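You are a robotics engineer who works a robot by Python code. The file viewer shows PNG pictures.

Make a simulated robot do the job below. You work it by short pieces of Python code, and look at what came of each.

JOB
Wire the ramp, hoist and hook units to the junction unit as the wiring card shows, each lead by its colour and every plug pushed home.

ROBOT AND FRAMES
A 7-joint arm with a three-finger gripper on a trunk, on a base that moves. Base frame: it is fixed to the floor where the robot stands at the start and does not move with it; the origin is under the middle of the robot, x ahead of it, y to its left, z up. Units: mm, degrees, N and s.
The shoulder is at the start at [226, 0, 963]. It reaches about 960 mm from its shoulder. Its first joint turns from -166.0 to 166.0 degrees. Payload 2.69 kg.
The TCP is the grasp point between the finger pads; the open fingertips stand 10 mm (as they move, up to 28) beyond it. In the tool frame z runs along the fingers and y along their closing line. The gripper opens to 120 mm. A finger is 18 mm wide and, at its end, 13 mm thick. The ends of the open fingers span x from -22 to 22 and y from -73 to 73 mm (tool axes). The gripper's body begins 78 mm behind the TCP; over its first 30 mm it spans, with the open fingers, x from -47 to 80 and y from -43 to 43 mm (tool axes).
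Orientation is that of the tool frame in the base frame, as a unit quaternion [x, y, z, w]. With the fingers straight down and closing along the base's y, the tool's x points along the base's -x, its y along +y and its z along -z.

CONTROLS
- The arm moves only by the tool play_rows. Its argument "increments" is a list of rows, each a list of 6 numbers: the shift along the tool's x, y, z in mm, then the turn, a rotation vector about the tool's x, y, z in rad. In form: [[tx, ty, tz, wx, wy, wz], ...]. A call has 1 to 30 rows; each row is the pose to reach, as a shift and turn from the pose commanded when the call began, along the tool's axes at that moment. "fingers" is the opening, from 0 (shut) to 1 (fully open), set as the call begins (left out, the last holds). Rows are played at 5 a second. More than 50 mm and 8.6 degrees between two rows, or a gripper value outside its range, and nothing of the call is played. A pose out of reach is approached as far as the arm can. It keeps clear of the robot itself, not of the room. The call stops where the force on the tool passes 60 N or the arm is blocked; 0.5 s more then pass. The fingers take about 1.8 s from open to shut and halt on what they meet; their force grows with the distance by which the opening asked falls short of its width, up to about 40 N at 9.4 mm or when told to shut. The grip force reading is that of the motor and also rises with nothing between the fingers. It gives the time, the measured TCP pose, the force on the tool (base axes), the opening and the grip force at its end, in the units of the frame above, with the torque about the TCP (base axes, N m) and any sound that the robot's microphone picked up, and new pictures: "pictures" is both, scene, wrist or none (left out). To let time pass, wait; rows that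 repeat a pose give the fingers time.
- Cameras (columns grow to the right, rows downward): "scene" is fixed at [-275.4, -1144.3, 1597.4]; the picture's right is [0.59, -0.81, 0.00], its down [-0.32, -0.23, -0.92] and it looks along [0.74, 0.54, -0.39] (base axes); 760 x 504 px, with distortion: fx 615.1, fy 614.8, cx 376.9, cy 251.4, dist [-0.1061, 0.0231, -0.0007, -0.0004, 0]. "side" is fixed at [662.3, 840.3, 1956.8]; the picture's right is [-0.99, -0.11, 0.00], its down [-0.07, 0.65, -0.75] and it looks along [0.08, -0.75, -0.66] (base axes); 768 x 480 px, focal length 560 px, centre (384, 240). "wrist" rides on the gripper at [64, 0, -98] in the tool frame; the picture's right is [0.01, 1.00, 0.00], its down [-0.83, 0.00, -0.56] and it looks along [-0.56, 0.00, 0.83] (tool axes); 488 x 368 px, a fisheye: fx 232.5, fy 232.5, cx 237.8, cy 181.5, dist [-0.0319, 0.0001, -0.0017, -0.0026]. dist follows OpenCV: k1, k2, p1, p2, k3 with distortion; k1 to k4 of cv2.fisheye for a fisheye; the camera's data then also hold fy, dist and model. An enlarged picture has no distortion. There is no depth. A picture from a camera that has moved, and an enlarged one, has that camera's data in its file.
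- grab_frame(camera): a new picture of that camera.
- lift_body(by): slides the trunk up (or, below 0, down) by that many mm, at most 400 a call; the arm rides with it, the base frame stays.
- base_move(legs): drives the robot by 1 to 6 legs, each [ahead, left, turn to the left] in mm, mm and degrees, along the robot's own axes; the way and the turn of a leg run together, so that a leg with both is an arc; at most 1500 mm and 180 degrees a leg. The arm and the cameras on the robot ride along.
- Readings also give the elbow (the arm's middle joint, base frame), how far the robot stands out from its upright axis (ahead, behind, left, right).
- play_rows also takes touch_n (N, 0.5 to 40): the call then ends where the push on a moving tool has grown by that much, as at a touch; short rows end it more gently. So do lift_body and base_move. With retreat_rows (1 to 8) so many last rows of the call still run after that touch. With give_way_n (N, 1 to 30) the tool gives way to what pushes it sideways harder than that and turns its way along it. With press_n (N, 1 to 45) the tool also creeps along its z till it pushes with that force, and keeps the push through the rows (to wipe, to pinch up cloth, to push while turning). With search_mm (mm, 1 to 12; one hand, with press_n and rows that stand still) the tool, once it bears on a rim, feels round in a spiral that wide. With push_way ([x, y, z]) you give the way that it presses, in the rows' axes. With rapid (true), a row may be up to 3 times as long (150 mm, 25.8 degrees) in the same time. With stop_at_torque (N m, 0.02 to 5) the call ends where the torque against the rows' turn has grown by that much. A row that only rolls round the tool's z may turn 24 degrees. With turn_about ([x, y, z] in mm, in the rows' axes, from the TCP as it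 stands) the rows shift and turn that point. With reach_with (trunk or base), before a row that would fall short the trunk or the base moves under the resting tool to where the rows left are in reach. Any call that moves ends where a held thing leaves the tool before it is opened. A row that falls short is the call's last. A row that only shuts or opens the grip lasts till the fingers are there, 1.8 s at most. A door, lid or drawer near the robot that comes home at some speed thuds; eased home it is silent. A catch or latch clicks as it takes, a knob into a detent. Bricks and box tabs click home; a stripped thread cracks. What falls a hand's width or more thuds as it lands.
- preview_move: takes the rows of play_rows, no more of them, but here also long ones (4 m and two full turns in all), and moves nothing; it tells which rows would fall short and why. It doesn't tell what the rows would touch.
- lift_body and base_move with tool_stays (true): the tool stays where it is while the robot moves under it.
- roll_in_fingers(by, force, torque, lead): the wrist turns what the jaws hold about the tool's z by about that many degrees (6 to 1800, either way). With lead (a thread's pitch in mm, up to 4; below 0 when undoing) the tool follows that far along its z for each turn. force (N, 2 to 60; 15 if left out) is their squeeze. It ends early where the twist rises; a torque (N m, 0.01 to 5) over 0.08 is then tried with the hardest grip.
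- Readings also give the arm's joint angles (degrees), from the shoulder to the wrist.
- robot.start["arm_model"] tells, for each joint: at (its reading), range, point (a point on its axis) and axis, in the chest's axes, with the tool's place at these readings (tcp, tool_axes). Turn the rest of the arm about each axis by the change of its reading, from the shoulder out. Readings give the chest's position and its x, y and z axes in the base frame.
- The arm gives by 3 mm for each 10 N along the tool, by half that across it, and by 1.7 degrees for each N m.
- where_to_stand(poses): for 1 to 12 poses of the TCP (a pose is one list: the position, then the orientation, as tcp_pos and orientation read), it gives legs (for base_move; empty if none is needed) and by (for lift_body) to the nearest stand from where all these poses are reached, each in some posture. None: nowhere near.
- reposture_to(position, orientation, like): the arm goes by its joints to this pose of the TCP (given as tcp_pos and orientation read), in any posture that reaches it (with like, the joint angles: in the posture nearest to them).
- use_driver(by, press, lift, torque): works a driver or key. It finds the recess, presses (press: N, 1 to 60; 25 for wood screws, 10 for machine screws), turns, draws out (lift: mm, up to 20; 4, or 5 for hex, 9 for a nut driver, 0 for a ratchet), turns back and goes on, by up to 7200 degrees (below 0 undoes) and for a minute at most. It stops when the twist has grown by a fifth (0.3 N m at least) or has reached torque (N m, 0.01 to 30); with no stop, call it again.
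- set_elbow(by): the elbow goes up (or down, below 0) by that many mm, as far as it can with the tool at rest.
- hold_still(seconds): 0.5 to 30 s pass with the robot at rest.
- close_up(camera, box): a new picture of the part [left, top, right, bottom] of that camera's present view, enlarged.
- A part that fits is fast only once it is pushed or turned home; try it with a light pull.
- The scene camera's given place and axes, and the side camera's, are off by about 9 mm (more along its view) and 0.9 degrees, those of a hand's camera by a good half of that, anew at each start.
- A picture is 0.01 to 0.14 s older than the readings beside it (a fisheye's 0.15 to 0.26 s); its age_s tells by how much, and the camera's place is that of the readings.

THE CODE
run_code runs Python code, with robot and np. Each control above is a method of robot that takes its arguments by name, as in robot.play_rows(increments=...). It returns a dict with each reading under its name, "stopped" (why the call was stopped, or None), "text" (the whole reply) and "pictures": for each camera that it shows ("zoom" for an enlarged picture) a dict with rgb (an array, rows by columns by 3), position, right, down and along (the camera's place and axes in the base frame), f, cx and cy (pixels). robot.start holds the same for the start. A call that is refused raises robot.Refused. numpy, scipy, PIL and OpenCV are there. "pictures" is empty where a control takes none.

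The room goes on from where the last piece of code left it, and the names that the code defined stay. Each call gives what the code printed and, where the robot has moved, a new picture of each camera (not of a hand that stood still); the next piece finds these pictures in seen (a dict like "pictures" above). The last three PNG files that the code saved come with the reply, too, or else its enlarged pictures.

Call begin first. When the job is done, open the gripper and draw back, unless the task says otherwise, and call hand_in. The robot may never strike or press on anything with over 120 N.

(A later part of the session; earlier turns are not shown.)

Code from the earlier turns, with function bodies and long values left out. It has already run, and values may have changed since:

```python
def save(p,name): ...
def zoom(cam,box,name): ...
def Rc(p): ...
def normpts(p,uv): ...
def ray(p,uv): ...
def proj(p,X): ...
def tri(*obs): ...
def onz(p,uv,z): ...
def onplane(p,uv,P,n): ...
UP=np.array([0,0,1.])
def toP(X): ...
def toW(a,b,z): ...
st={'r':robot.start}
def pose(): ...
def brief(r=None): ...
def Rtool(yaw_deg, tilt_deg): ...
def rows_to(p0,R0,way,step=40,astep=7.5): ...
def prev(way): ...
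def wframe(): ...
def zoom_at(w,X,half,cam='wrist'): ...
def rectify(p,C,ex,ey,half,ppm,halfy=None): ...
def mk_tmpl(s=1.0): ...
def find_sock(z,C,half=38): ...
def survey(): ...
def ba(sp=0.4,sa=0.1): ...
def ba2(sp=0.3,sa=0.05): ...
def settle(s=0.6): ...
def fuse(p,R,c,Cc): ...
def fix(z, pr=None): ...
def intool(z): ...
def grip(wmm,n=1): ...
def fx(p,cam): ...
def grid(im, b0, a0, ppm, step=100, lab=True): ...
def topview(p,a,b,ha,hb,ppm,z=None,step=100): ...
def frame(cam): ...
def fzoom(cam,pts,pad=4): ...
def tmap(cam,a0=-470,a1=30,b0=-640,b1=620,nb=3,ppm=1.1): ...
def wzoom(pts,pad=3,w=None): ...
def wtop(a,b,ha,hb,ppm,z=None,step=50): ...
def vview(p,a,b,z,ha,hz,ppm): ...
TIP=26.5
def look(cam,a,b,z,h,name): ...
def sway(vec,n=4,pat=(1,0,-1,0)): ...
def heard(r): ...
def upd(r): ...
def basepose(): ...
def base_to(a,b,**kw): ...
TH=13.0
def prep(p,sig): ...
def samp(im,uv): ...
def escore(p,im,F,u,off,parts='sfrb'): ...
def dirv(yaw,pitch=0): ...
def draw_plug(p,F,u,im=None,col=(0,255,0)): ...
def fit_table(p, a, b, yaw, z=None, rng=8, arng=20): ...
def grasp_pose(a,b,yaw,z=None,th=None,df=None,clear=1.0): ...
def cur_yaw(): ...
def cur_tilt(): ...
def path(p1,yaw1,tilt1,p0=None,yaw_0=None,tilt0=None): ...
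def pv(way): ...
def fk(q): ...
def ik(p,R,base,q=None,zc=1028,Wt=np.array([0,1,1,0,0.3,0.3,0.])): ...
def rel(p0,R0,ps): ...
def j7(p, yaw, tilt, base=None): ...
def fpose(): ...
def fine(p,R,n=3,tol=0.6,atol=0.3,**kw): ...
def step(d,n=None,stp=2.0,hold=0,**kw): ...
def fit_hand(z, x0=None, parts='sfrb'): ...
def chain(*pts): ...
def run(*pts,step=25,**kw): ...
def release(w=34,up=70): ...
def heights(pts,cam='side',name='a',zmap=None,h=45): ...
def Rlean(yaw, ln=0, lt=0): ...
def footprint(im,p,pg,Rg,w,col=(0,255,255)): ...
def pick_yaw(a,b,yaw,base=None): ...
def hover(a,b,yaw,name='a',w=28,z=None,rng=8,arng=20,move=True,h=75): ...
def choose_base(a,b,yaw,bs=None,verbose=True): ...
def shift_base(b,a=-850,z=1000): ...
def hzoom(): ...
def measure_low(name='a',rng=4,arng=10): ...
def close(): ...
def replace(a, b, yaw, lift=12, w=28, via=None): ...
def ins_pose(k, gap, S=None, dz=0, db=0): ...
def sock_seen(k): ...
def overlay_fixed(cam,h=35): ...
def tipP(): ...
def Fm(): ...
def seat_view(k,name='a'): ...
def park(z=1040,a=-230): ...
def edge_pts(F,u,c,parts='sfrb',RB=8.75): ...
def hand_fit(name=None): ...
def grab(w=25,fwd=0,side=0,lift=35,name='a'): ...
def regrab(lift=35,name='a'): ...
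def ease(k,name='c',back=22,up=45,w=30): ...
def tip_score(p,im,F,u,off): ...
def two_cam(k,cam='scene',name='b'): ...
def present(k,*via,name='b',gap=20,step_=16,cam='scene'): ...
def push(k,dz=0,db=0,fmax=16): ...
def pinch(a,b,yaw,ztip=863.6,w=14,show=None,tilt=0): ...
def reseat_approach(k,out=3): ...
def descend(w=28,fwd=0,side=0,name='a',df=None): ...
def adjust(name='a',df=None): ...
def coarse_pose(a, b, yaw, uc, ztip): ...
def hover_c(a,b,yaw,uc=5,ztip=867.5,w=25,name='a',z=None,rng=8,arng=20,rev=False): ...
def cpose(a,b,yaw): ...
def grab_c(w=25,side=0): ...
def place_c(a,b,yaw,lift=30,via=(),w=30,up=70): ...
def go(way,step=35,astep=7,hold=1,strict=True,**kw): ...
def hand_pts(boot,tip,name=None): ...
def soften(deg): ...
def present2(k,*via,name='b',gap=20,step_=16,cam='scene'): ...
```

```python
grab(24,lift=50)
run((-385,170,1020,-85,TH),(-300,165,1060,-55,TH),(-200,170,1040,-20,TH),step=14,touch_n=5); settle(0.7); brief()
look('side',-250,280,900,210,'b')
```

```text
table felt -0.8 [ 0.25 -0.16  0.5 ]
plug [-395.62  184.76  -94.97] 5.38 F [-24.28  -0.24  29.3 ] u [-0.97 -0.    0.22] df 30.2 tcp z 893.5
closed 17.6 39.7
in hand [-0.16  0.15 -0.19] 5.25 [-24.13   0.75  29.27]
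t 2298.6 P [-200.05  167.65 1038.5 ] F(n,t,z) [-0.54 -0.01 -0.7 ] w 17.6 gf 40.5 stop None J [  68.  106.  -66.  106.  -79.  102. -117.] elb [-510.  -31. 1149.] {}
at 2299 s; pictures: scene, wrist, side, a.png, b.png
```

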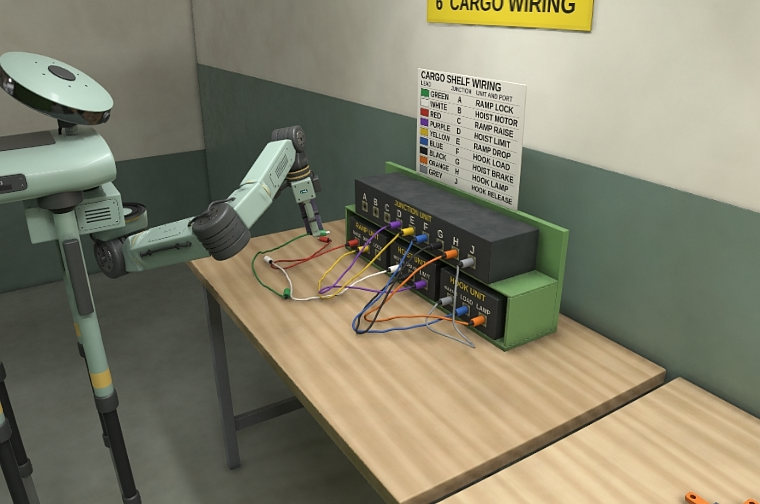

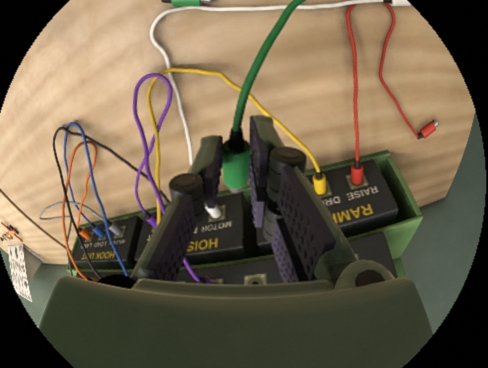

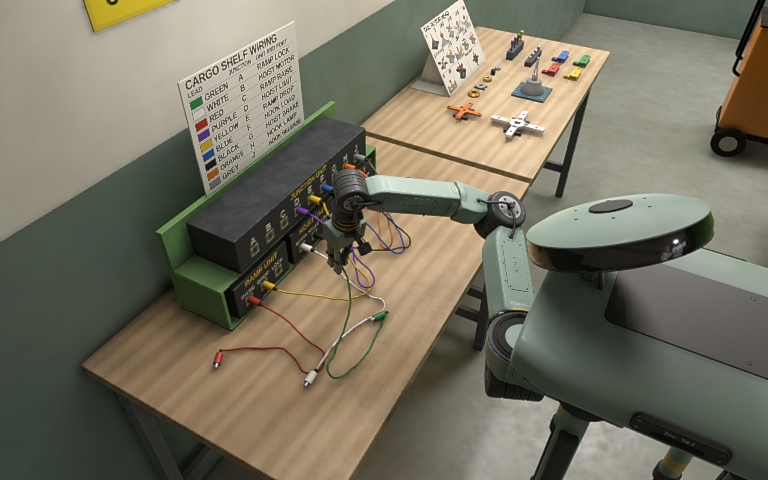

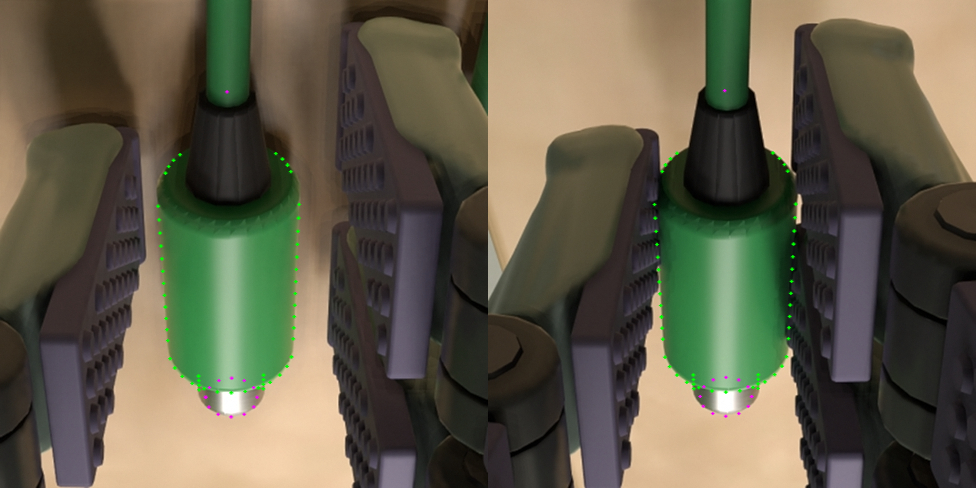

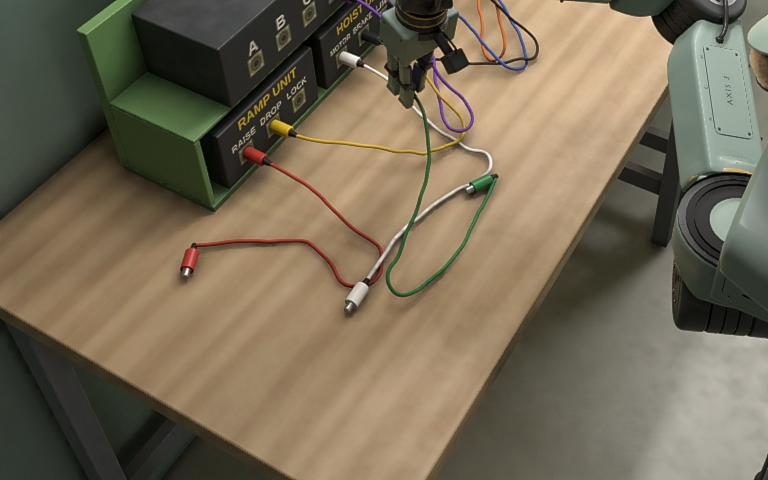

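```python
present('lock',(-120,170,1000,0,TH),(-85,170,968,0,TH))
look('side',-220,230,900,200,'c')
```

```text
in hand [-0.24 -0.03 -0.06] 5.25 [-24.05   0.57  29.25]
t 2304.8 P [-60.4  168.32 929.7 ] F(n,t,z) [-0.79 -0.44 -0.2 ] w 17.6 gf 39.9 stop None J [  53.   97.  -79.   84.  -91.   91. -148.] elb [-428.    9. 1086.] {}
socket ok True 0.87 t 2.6 score 4.74 2.88 true-read (a,b,z) [ 1.88  0.33 -1.06]
at 2305 s; pictures: scene, wrist, side, b.png, c.png
```

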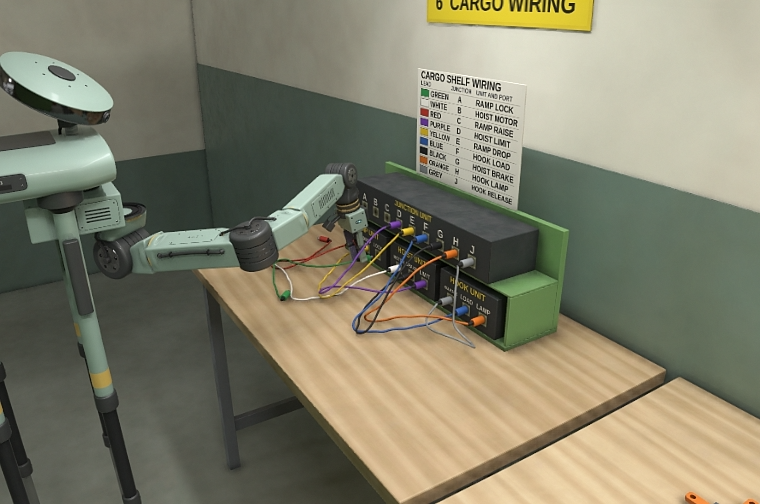

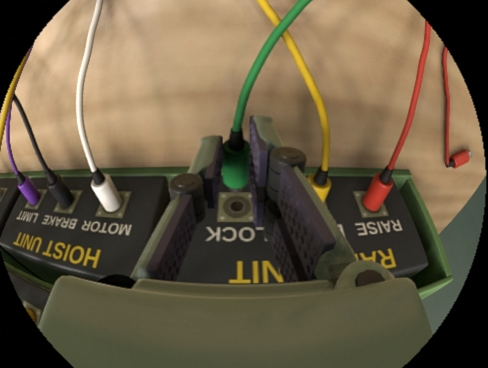

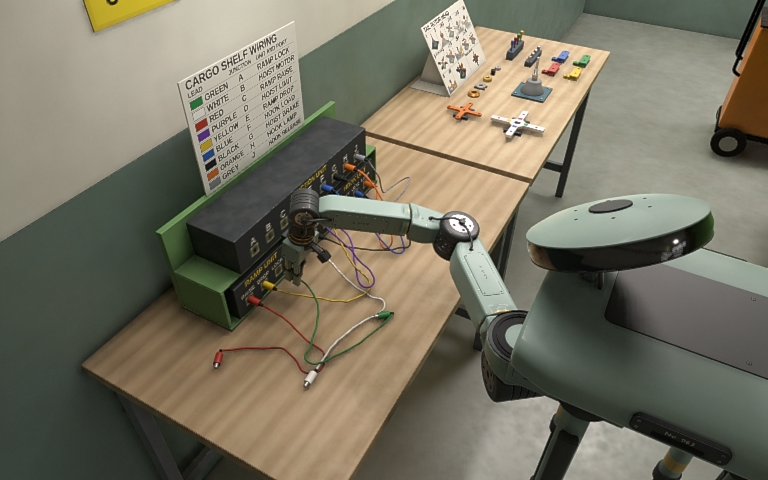

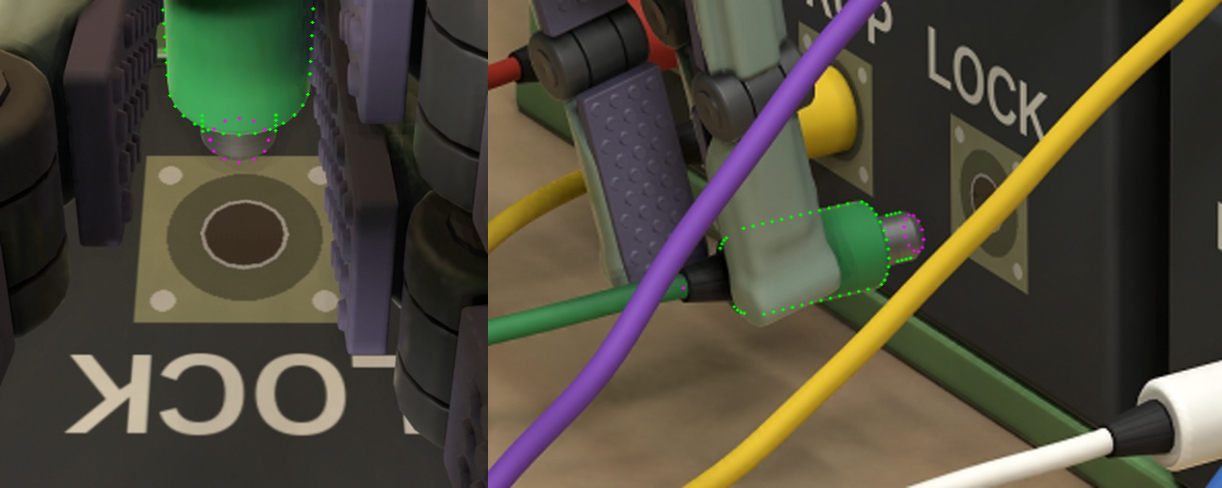

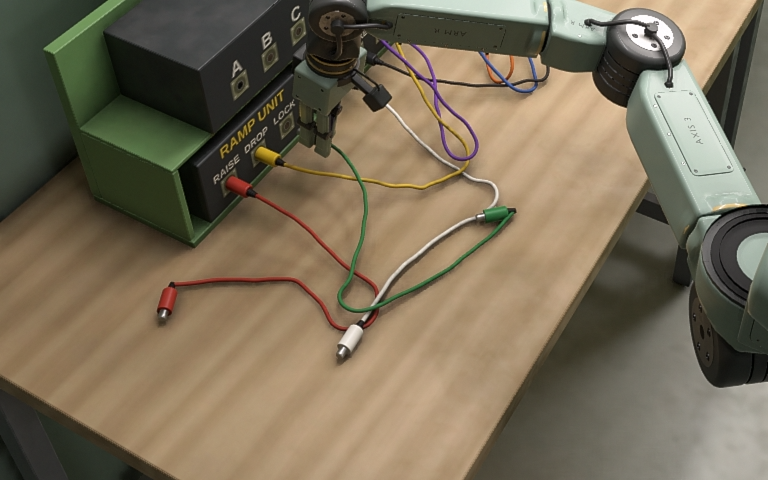

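```python
if push('lock',dz=0.4): ease('lock')
```

```text
tip [-2.76 -1.09  0.42]
tip [5.16 0.71 0.02] [-4.47  2.75 -0.54] False
tip [7.14 0.33 0.68] [-11.19   2.44  -0.04] False
tip [8.45 0.33 1.47] [-10.     2.02  -0.42] False
   >> heard: snap
tip [11.24 -0.98  1.19] [-10.41   0.83  -0.31] False
tip [11.03 -0.33  0.87] [-12.99   1.68  -0.14] False
tip [11.49 -0.23  1.57] [-16.65   2.06  -0.39] False
snap True
pull [9.85 0.07 1.82] [ 4.24  2.41 -1.77]
t 2328.2 P [ -94.62  168.06 1008.3 ] F(n,t,z) [ 0.35 -0.07  0.4 ] w 30.4 gf 0.0 stop None J [  56.  103.  -73.   86.  -85.   97. -147.] elb [-446.    3. 1123.] {}
at 2328 s; pictures: scene, wrist, side, c.png
```

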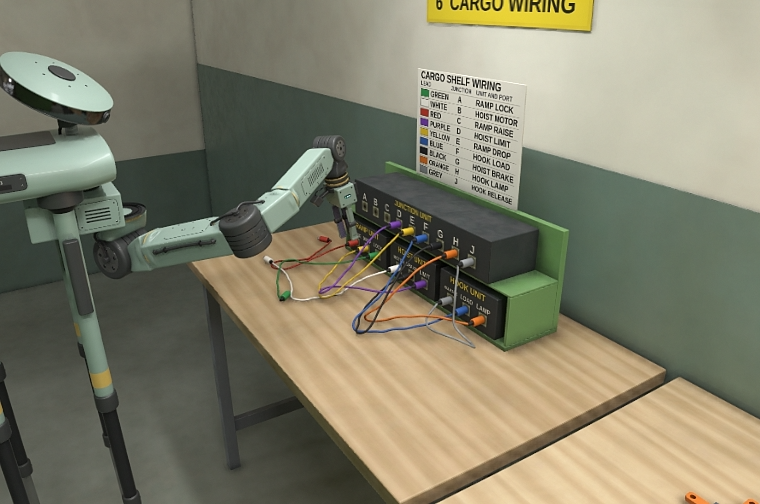

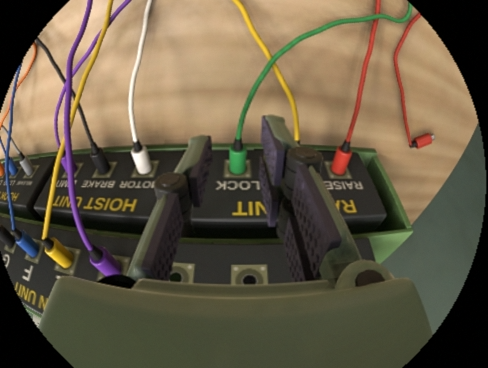

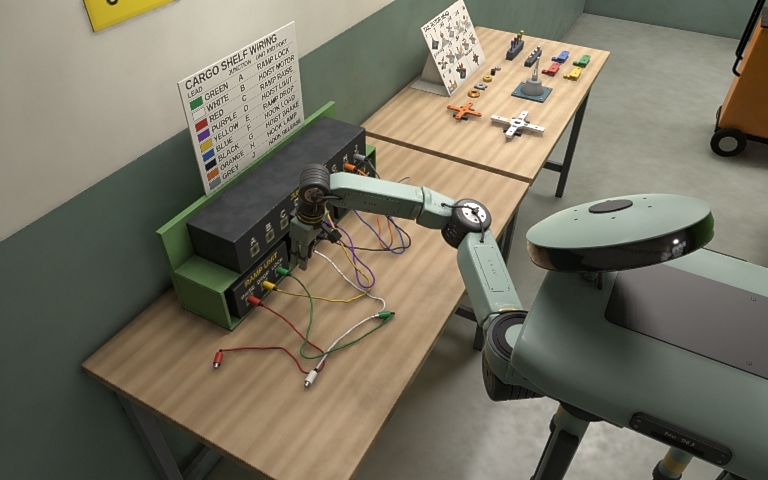

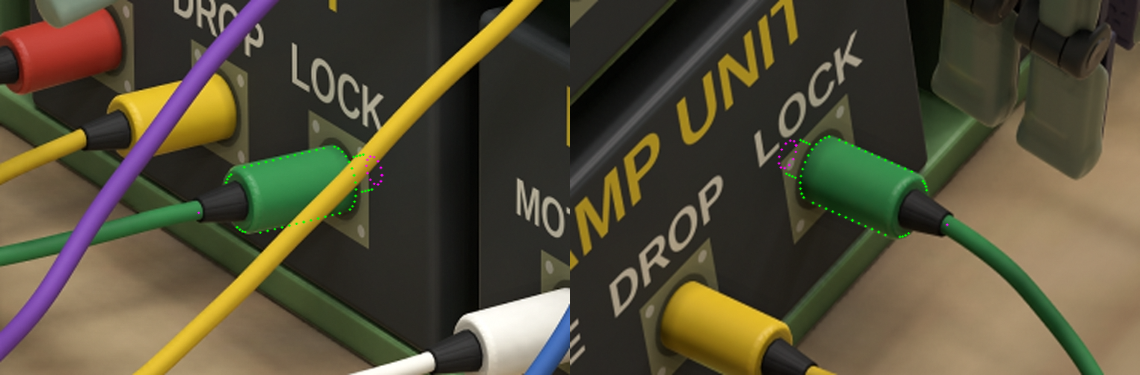

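```python
run((-200,190,1050,0,TH),(-290,230,1050,-90,0)); grip(100); settle(0.7); brief()
save(wtop(-270,260,120,170,2.8,step=20),'a.png'); look('scene',-280,200,880,100,'b')
```

```text
t 2334.7 P [-288.54  230.7  1050.7 ] F(n,t,z) [-0.35  0.07 -0.1 ] w 100.6 gf 0.1 stop None J [ 71. 117. -66. 112. -56. 100. -40.] elb [-539.  -19. 1207.] {}
at 2335 s; pictures: scene, wrist, side, a.png, b.png
```

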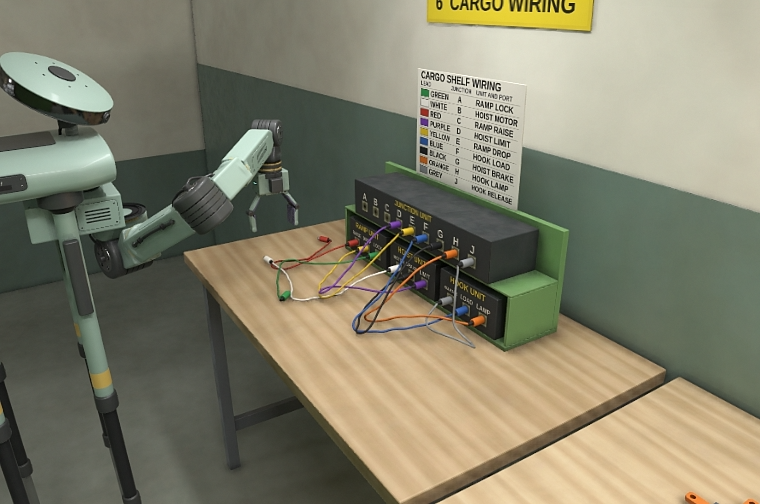

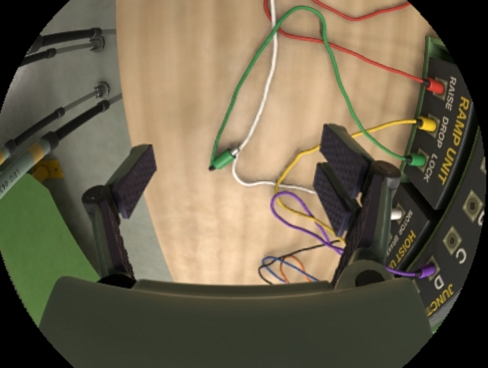

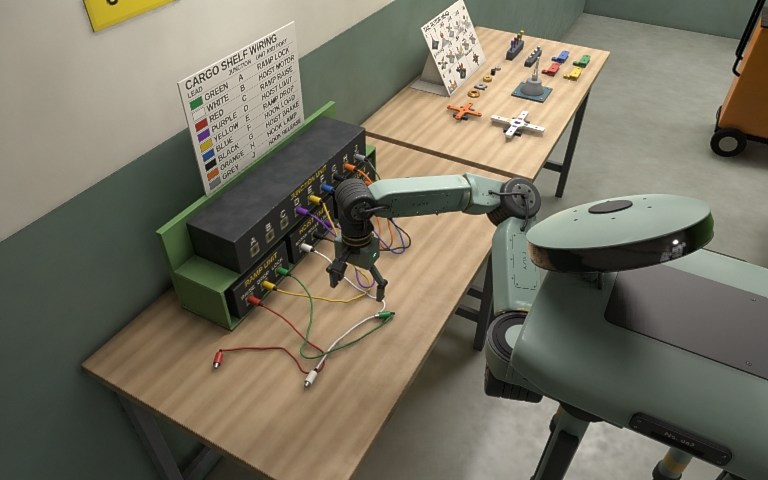

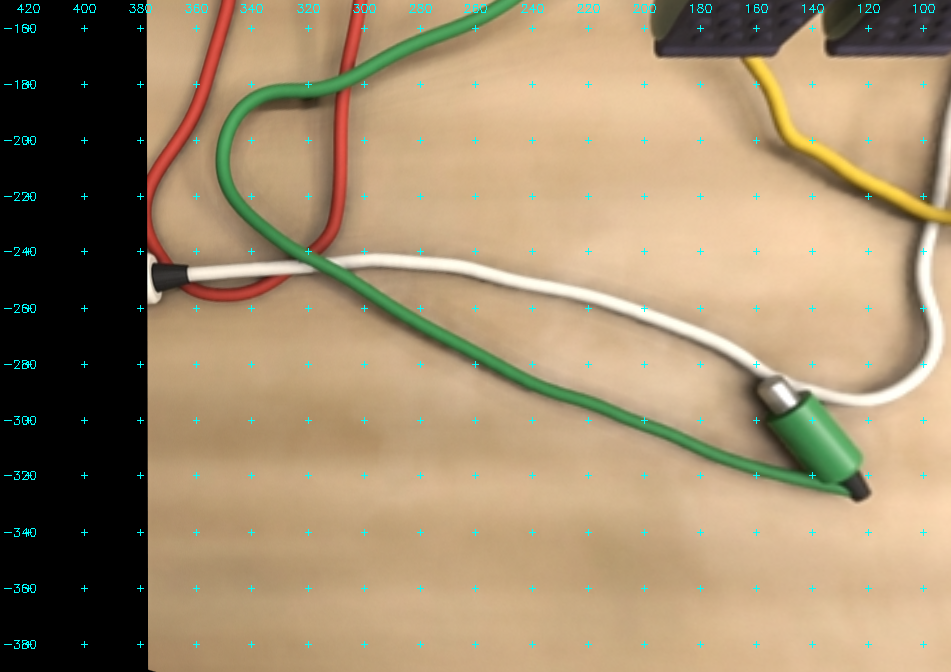

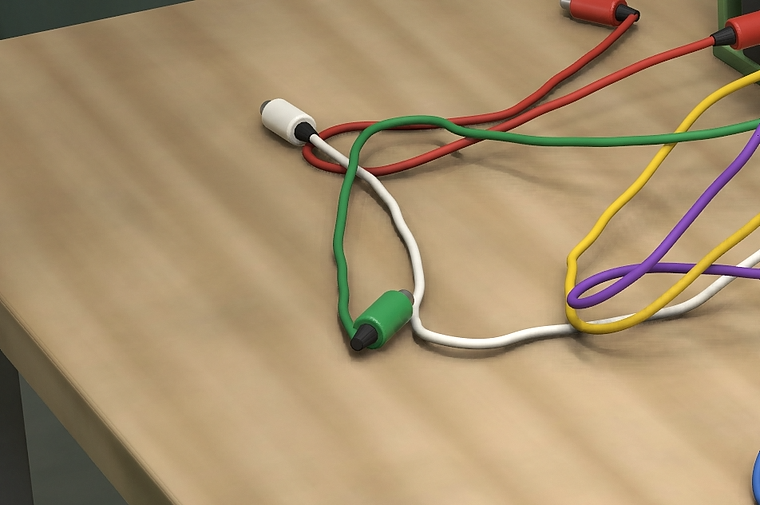

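```python
def pinch2(a,b,yaw,w=16,show='a'):
    grip(w); R=Rtool(yaw,0); pg=toW(a,b,862.2)-R[:,2]*TIP
    run((pg+UP*70,yaw,0)); go((pg+UP*25,R),step=15,touch_n=4); settle(0.5); fine(pg+UP*25,R,tol=1.2,n=1)
    r=step(pg+UP*4-fpose()[0],stp=3,touch_n=3)
    if not r['stopped']: r=step(-UP*8,stp=1.5,touch_n=3)
    z=toP(r['tcp_pos'])[2]; print('touch z',z,bool(r['stopped'])); step(UP*0.3); settle(0.5); zoom('wrist',[160,50,320,210],show)
    if z>890.6: raise RuntimeError('touched early')
    grip(0); settle(0.6); brief()
    if st['r']['grip_width']<3.2: raise RuntimeError('shallow')
grip(30); run((-302,198,1000,-110,0))
pinch2(-302,198,-110)
run((-315,195,925,-110,0),(-345,160,985,-108,0),(-370,50,995,-105,0),(-372,-10,995,-100,0),step=12,touch_n=5); settle(1.0); brief()
look('side',-280,130,900,210,'b')
```

```text
touch z 888.7 True
t 2348.8 P [-301.74  198.9   889.1 ] F(n,t,z) [-0.05  0.63  0.2 ] w 4.1 gf 40.0 stop None J [ 77. 105. -82. 126. -73.  87. -19.] elb [-554.  -59. 1131.] {}
t 2362.2 P [-372.22  -10.3   996.5 ] F(n,t,z) [-0.23 -0.75 -0.4 ] w 4.1 gf 39.9 stop None J [104. 107. -69. 113. -66. 101. -65.] elb [-720.  -67. 1148.] {}
at 2362 s; pictures: scene, wrist, side, a.png, b.png
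```

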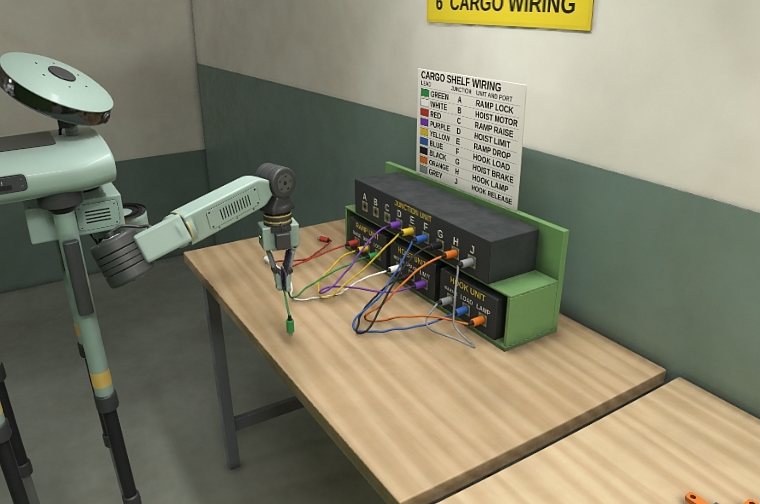

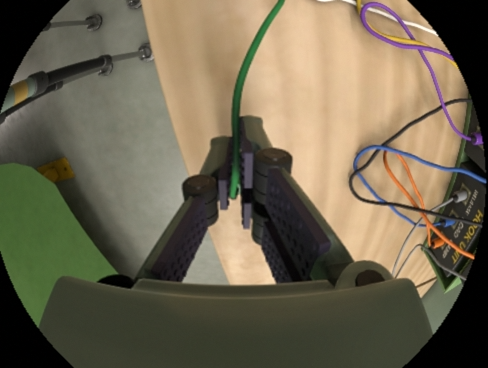

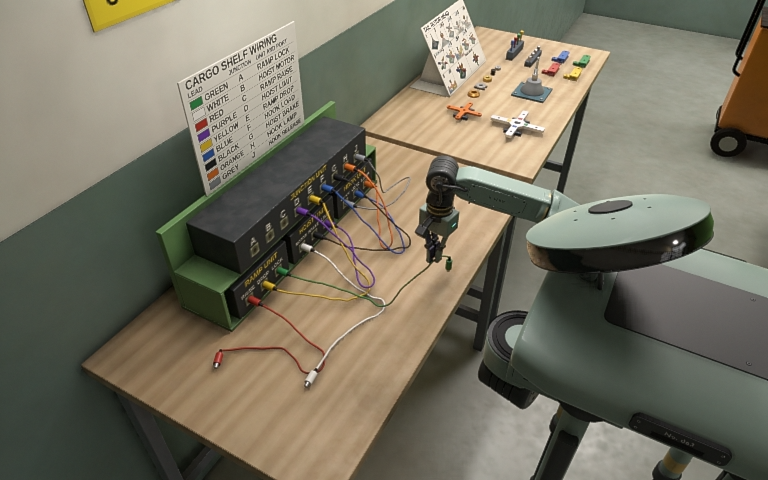

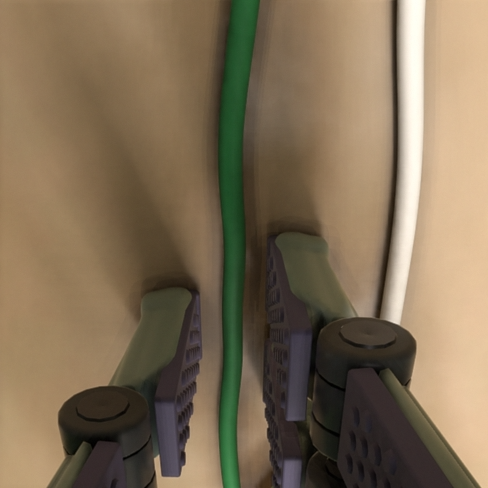

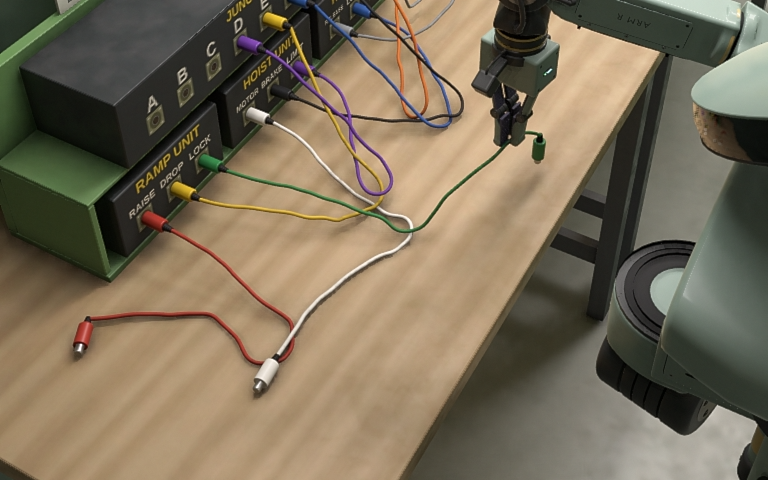

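```python
run((-362,-20,995,-100,0),(-362,-20,962,-100,0),(-357,0,938,-102,0),(-353,16,910,-105,0),(-352,20,893,-105,0),step=7,touch_n=4); settle(0.6); brief()
release(22,100); grip(100); run((-370,-50,1010,-105,0)); settle(0.7)
save(wtop(-350,-30,90,130,3.4,step=20),'a.png')
```

```text
t 2368.5 P [-352.76   20.    892.1 ] F(n,t,z) [ 0.69 -0.36  0.9 ] w 4.1 gf 39.9 stop None J [100. 101. -81. 121. -76.  92. -53.] elb [-700.  -84. 1106.] {}
at 2375 s; pictures: scene, wrist, side, a.png
```

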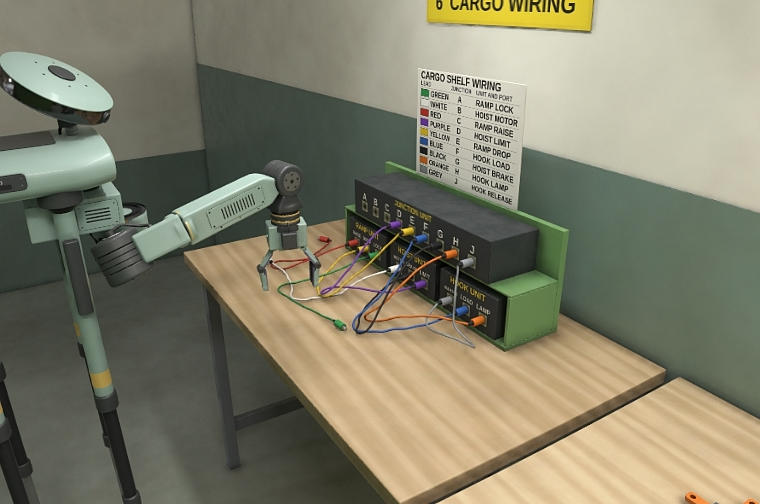

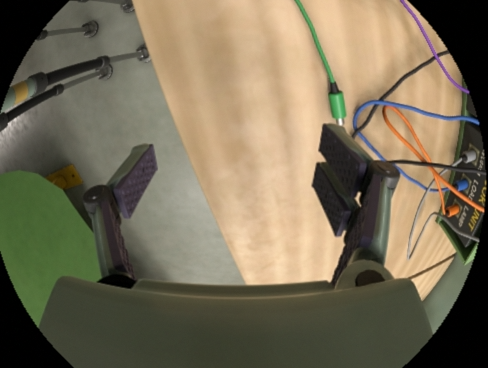

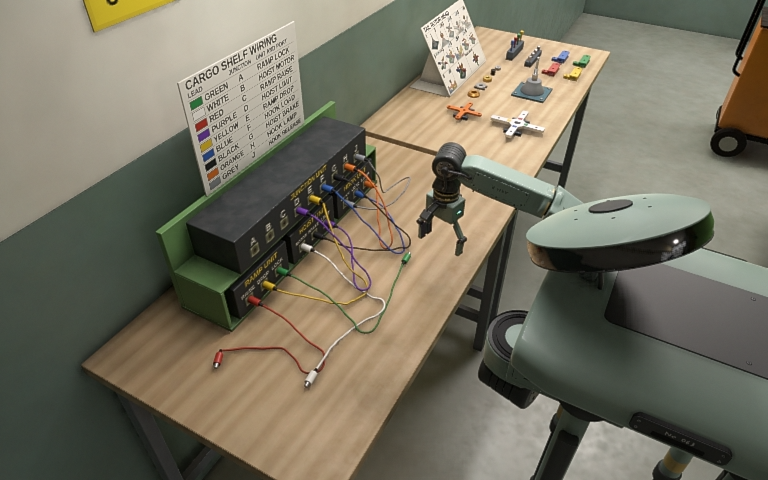

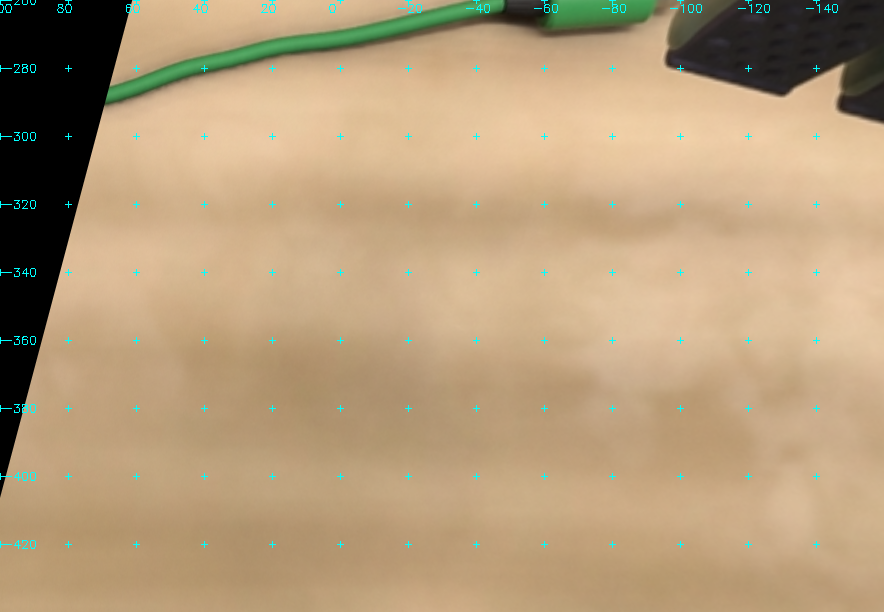

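```python
hover(-259,-75,-85,w=24,rng=10)
```

```text
plug [-258.57  -73.93  -85.61] 5.33
t 2378.7 P [-261.07  -62.2   968.9 ] F(n,t,z) [0.06 0.89 0.3 ] w 45.7 gf 0.1 stop None J [ 87. 108. -80.  99. -84.  99. -82.] elb [-617.  -70. 1149.] {}
at 2379 s; pictures: scene, wrist, side, a.png
```

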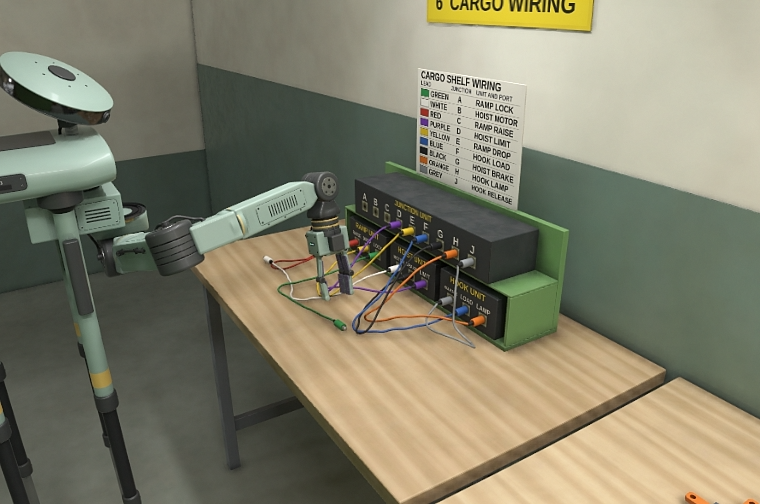

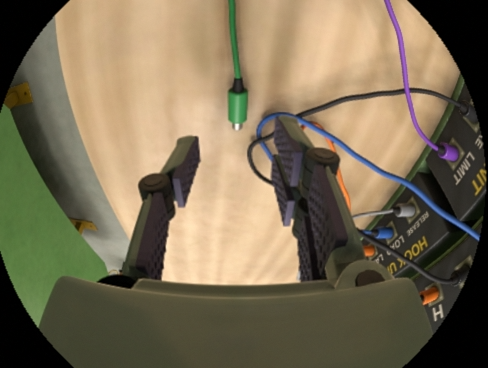

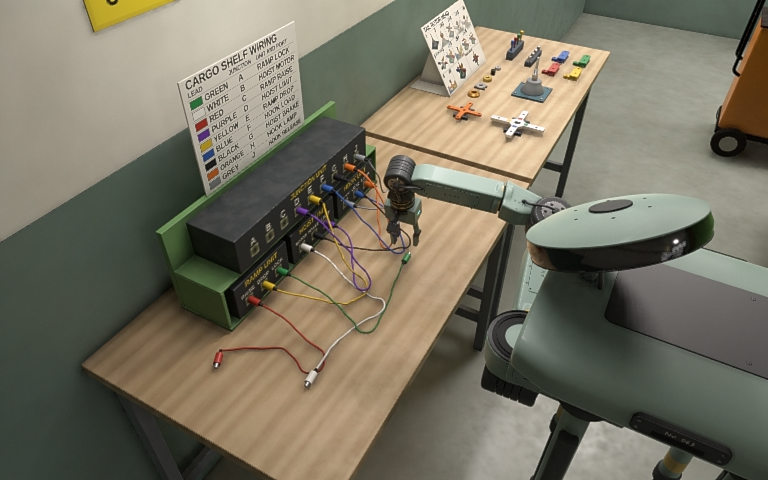

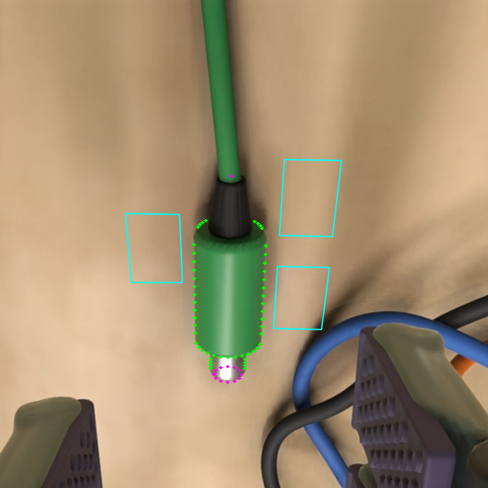

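```python
grab(24,lift=50)
run((-290,-40,1020,-80,TH),(-300,120,1095,-45,TH),(-210,230,1110,-10,TH),(-120,240,1097,0,TH),step=16,touch_n=5); settle(0.7); brief()
look('side',-200,240,950,200,'b'); look('scene',-170,220,950,170,'c')
```

```text
table felt -0.9 [ 0.19  0.26 -0.09]
plug [-258.75  -72.59  -85.68] 5.2 F [-22.88   0.2   27.31] u [-0.97 -0.    0.22] df 28.4 tcp z 891.9
plug [-258.95  -72.74  -85.8 ] 5.25 F [-23.88  -0.39  27.8 ] u [-0.97 -0.    0.22] df 29.5 tcp z 892.1
closed 18.1 39.5
in hand [0.21 0.37 0.23] 5.23 [-24.08   0.97  27.84]
t 2417.3 P [-121.43  240.85 1095.7 ] F(n,t,z) [0.15 0.17 0.3 ] w 18.1 gf 39.9 stop None J [  50.  112.  -68.   85.  -78.  102. -139.] elb [-436.   38. 1180.] {}
at 2417 s; pictures: scene, wrist, side, a.png, b.png, c.png
```

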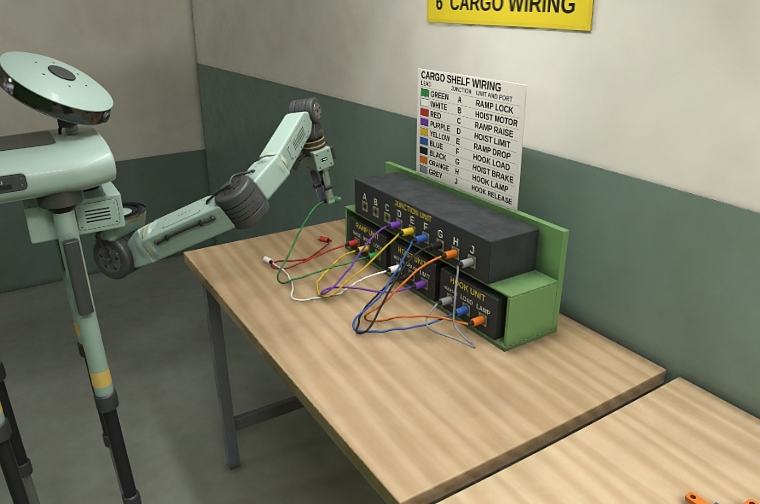

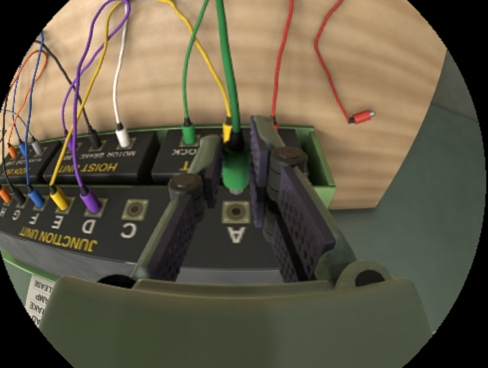

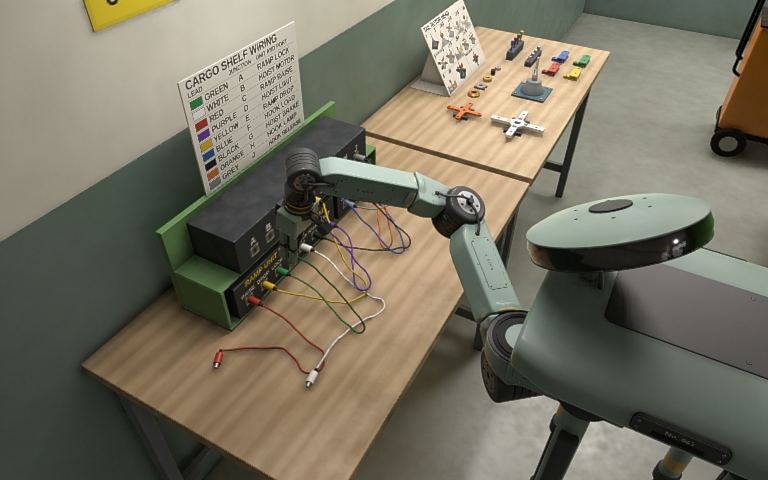

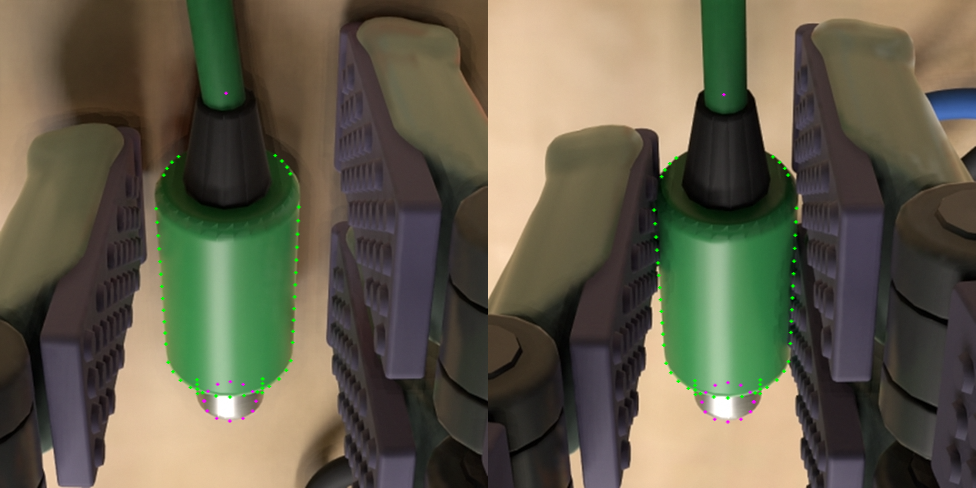

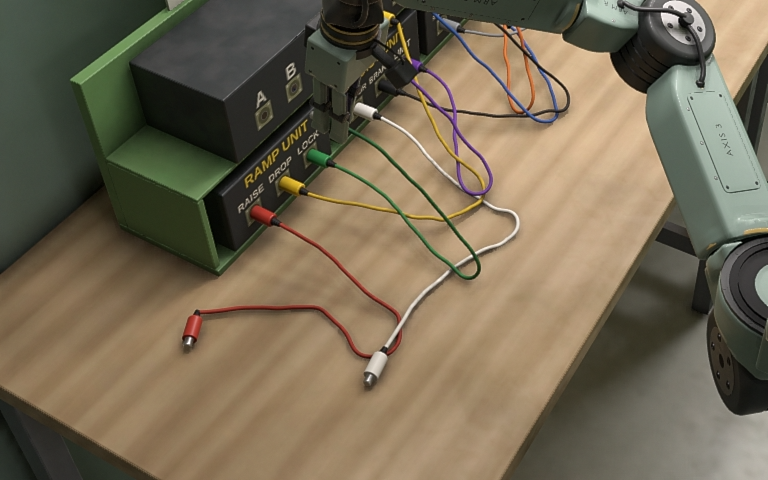

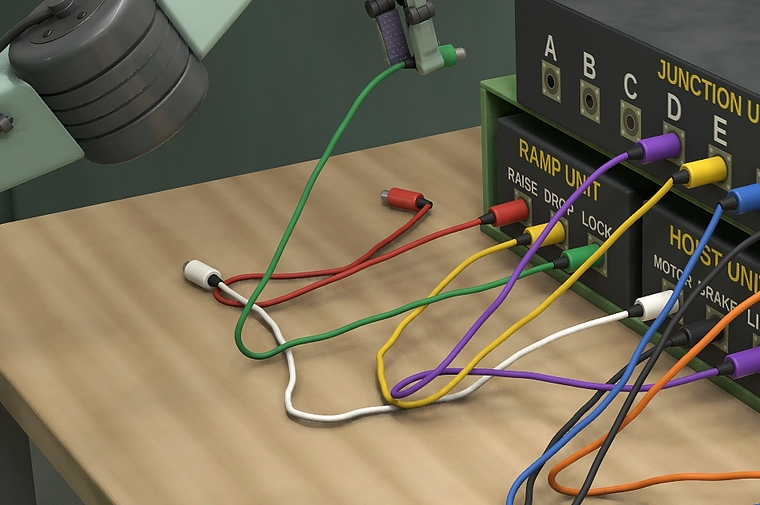

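```python
present('A')
```

```text
in hand [0.06 0.24 0.14] 5.39 [-23.94   0.84  27.81]
t 2422.6 P [ -58.69  239.21 1057.6 ] F(n,t,z) [ 0.05  0.13 -0.3 ] w 18.1 gf 39.6 stop None J [  43.  109.  -74.   75.  -82.   99. -145.] elb [-404.   65. 1162.] {}
socket ok True 0.88 t 1.0 score 4.69 2.28 true-read (a,b,z) [ 0.73  0.08 -1.51]
at 2423 s; pictures: scene, wrist, side, b.png
```

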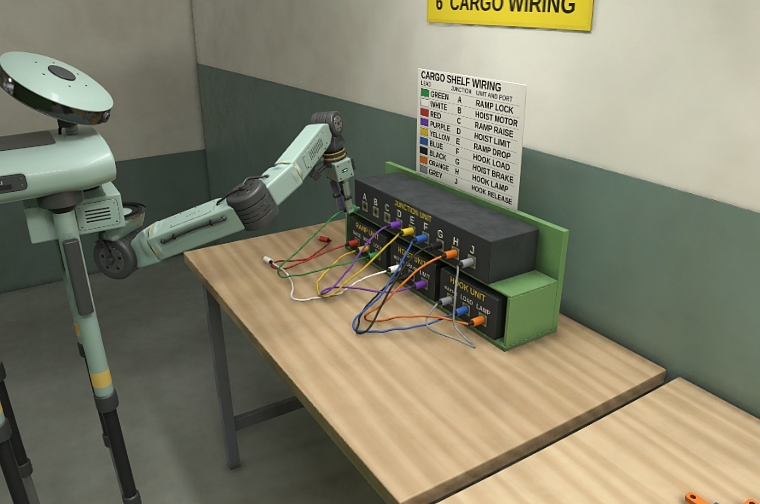

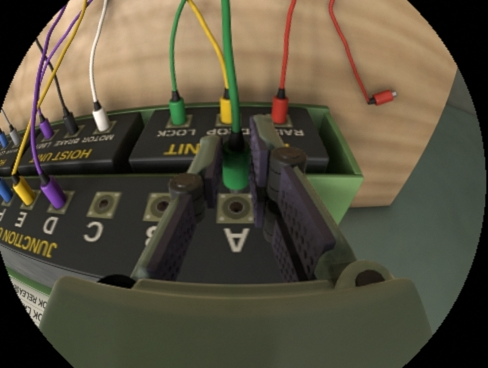

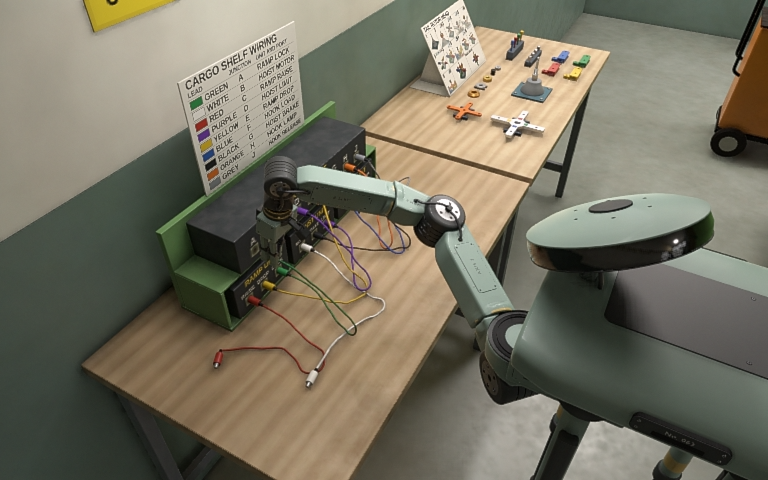

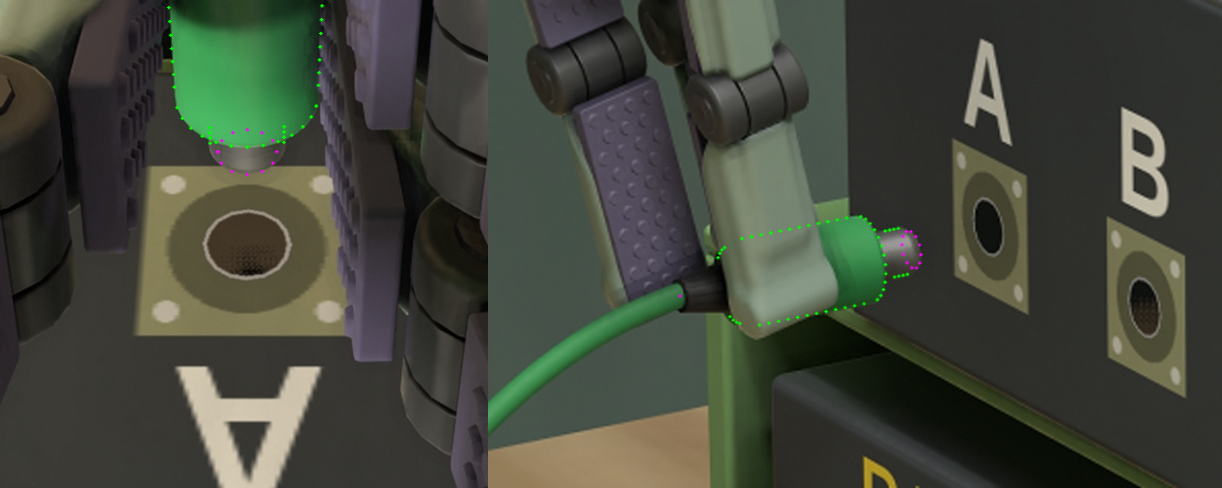

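```python
if push('A',dz=0.2): ease('A')
```

```text
tip [-4.25 -1.09  0.69]
tip [ 2.84 -0.5  -0.09] [-5.28  0.54 -0.87] False
tip [ 5.06 -0.75  0.45] [-11.27   1.43  -0.98] False
tip [ 8.77  0.32 -0.01] [-10.     1.76  -0.01] False
   >> heard: snap
tip [ 9.37 -0.24  0.55] [-10.02   2.19  -1.42] False
tip [10.44 -0.2   0.75] [-13.1    1.19  -0.19] False
tip [10.27  0.18  0.72] [-15.83   1.89  -1.96] False
snap True
pull [ 9.36 -0.41  2.  ] [3.9  1.87 0.18]
t 2446.9 P [ -92.57  238.66 1134.5 ] F(n,t,z) [-0.1 -0.8 -0.7] w 30.4 gf 0.2 stop None J [  44.  116.  -70.   73.  -78.  105. -145.] elb [-419.   72. 1199.] {}
at 2447 s; pictures: scene, wrist, side, c.png
```

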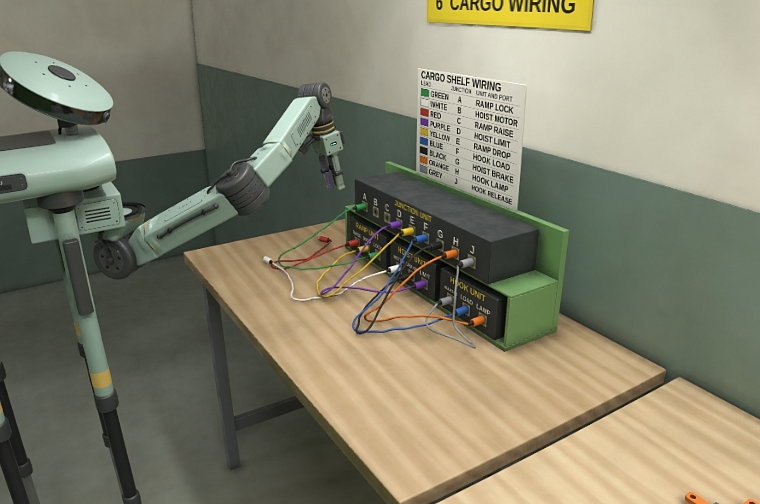

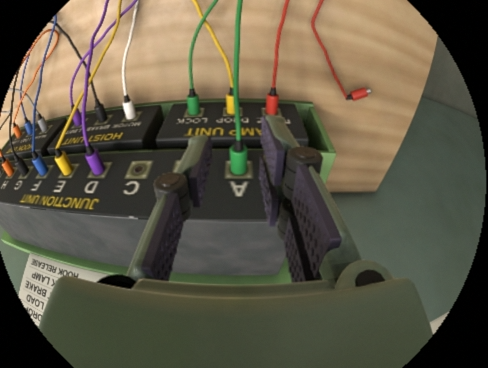

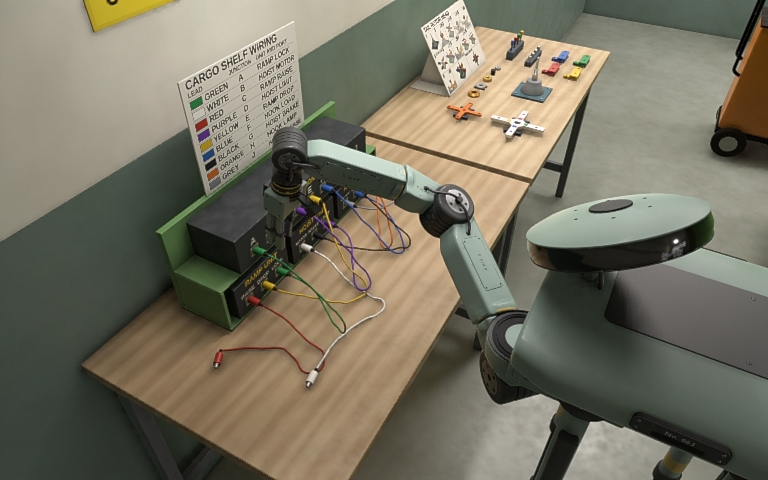

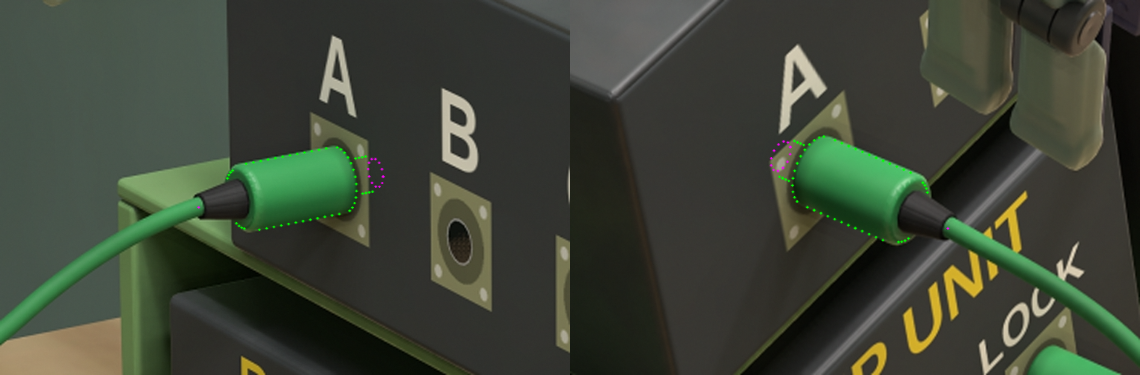

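```python
run((-200,300,1130,0,TH),(-260,390,1040,-85,0))
hover_c(-255,392,93,uc=7,ztip=864.3,w=25,rev=True,rng=14)
```

```text
plug [-252.27  385.73 -260.19] 3.93
t 2454.3 P [-255.82  399.18  964.7 ] F(n,t,z) [ 0.23 -0.55  0.1 ] w 46.5 gf 0.1 stop None J [ 43. 111. -78. 111. -66.  93. -22.] elb [-403.   71. 1166.] {}
at 2454 s; pictures: scene, wrist, side, a.png
```

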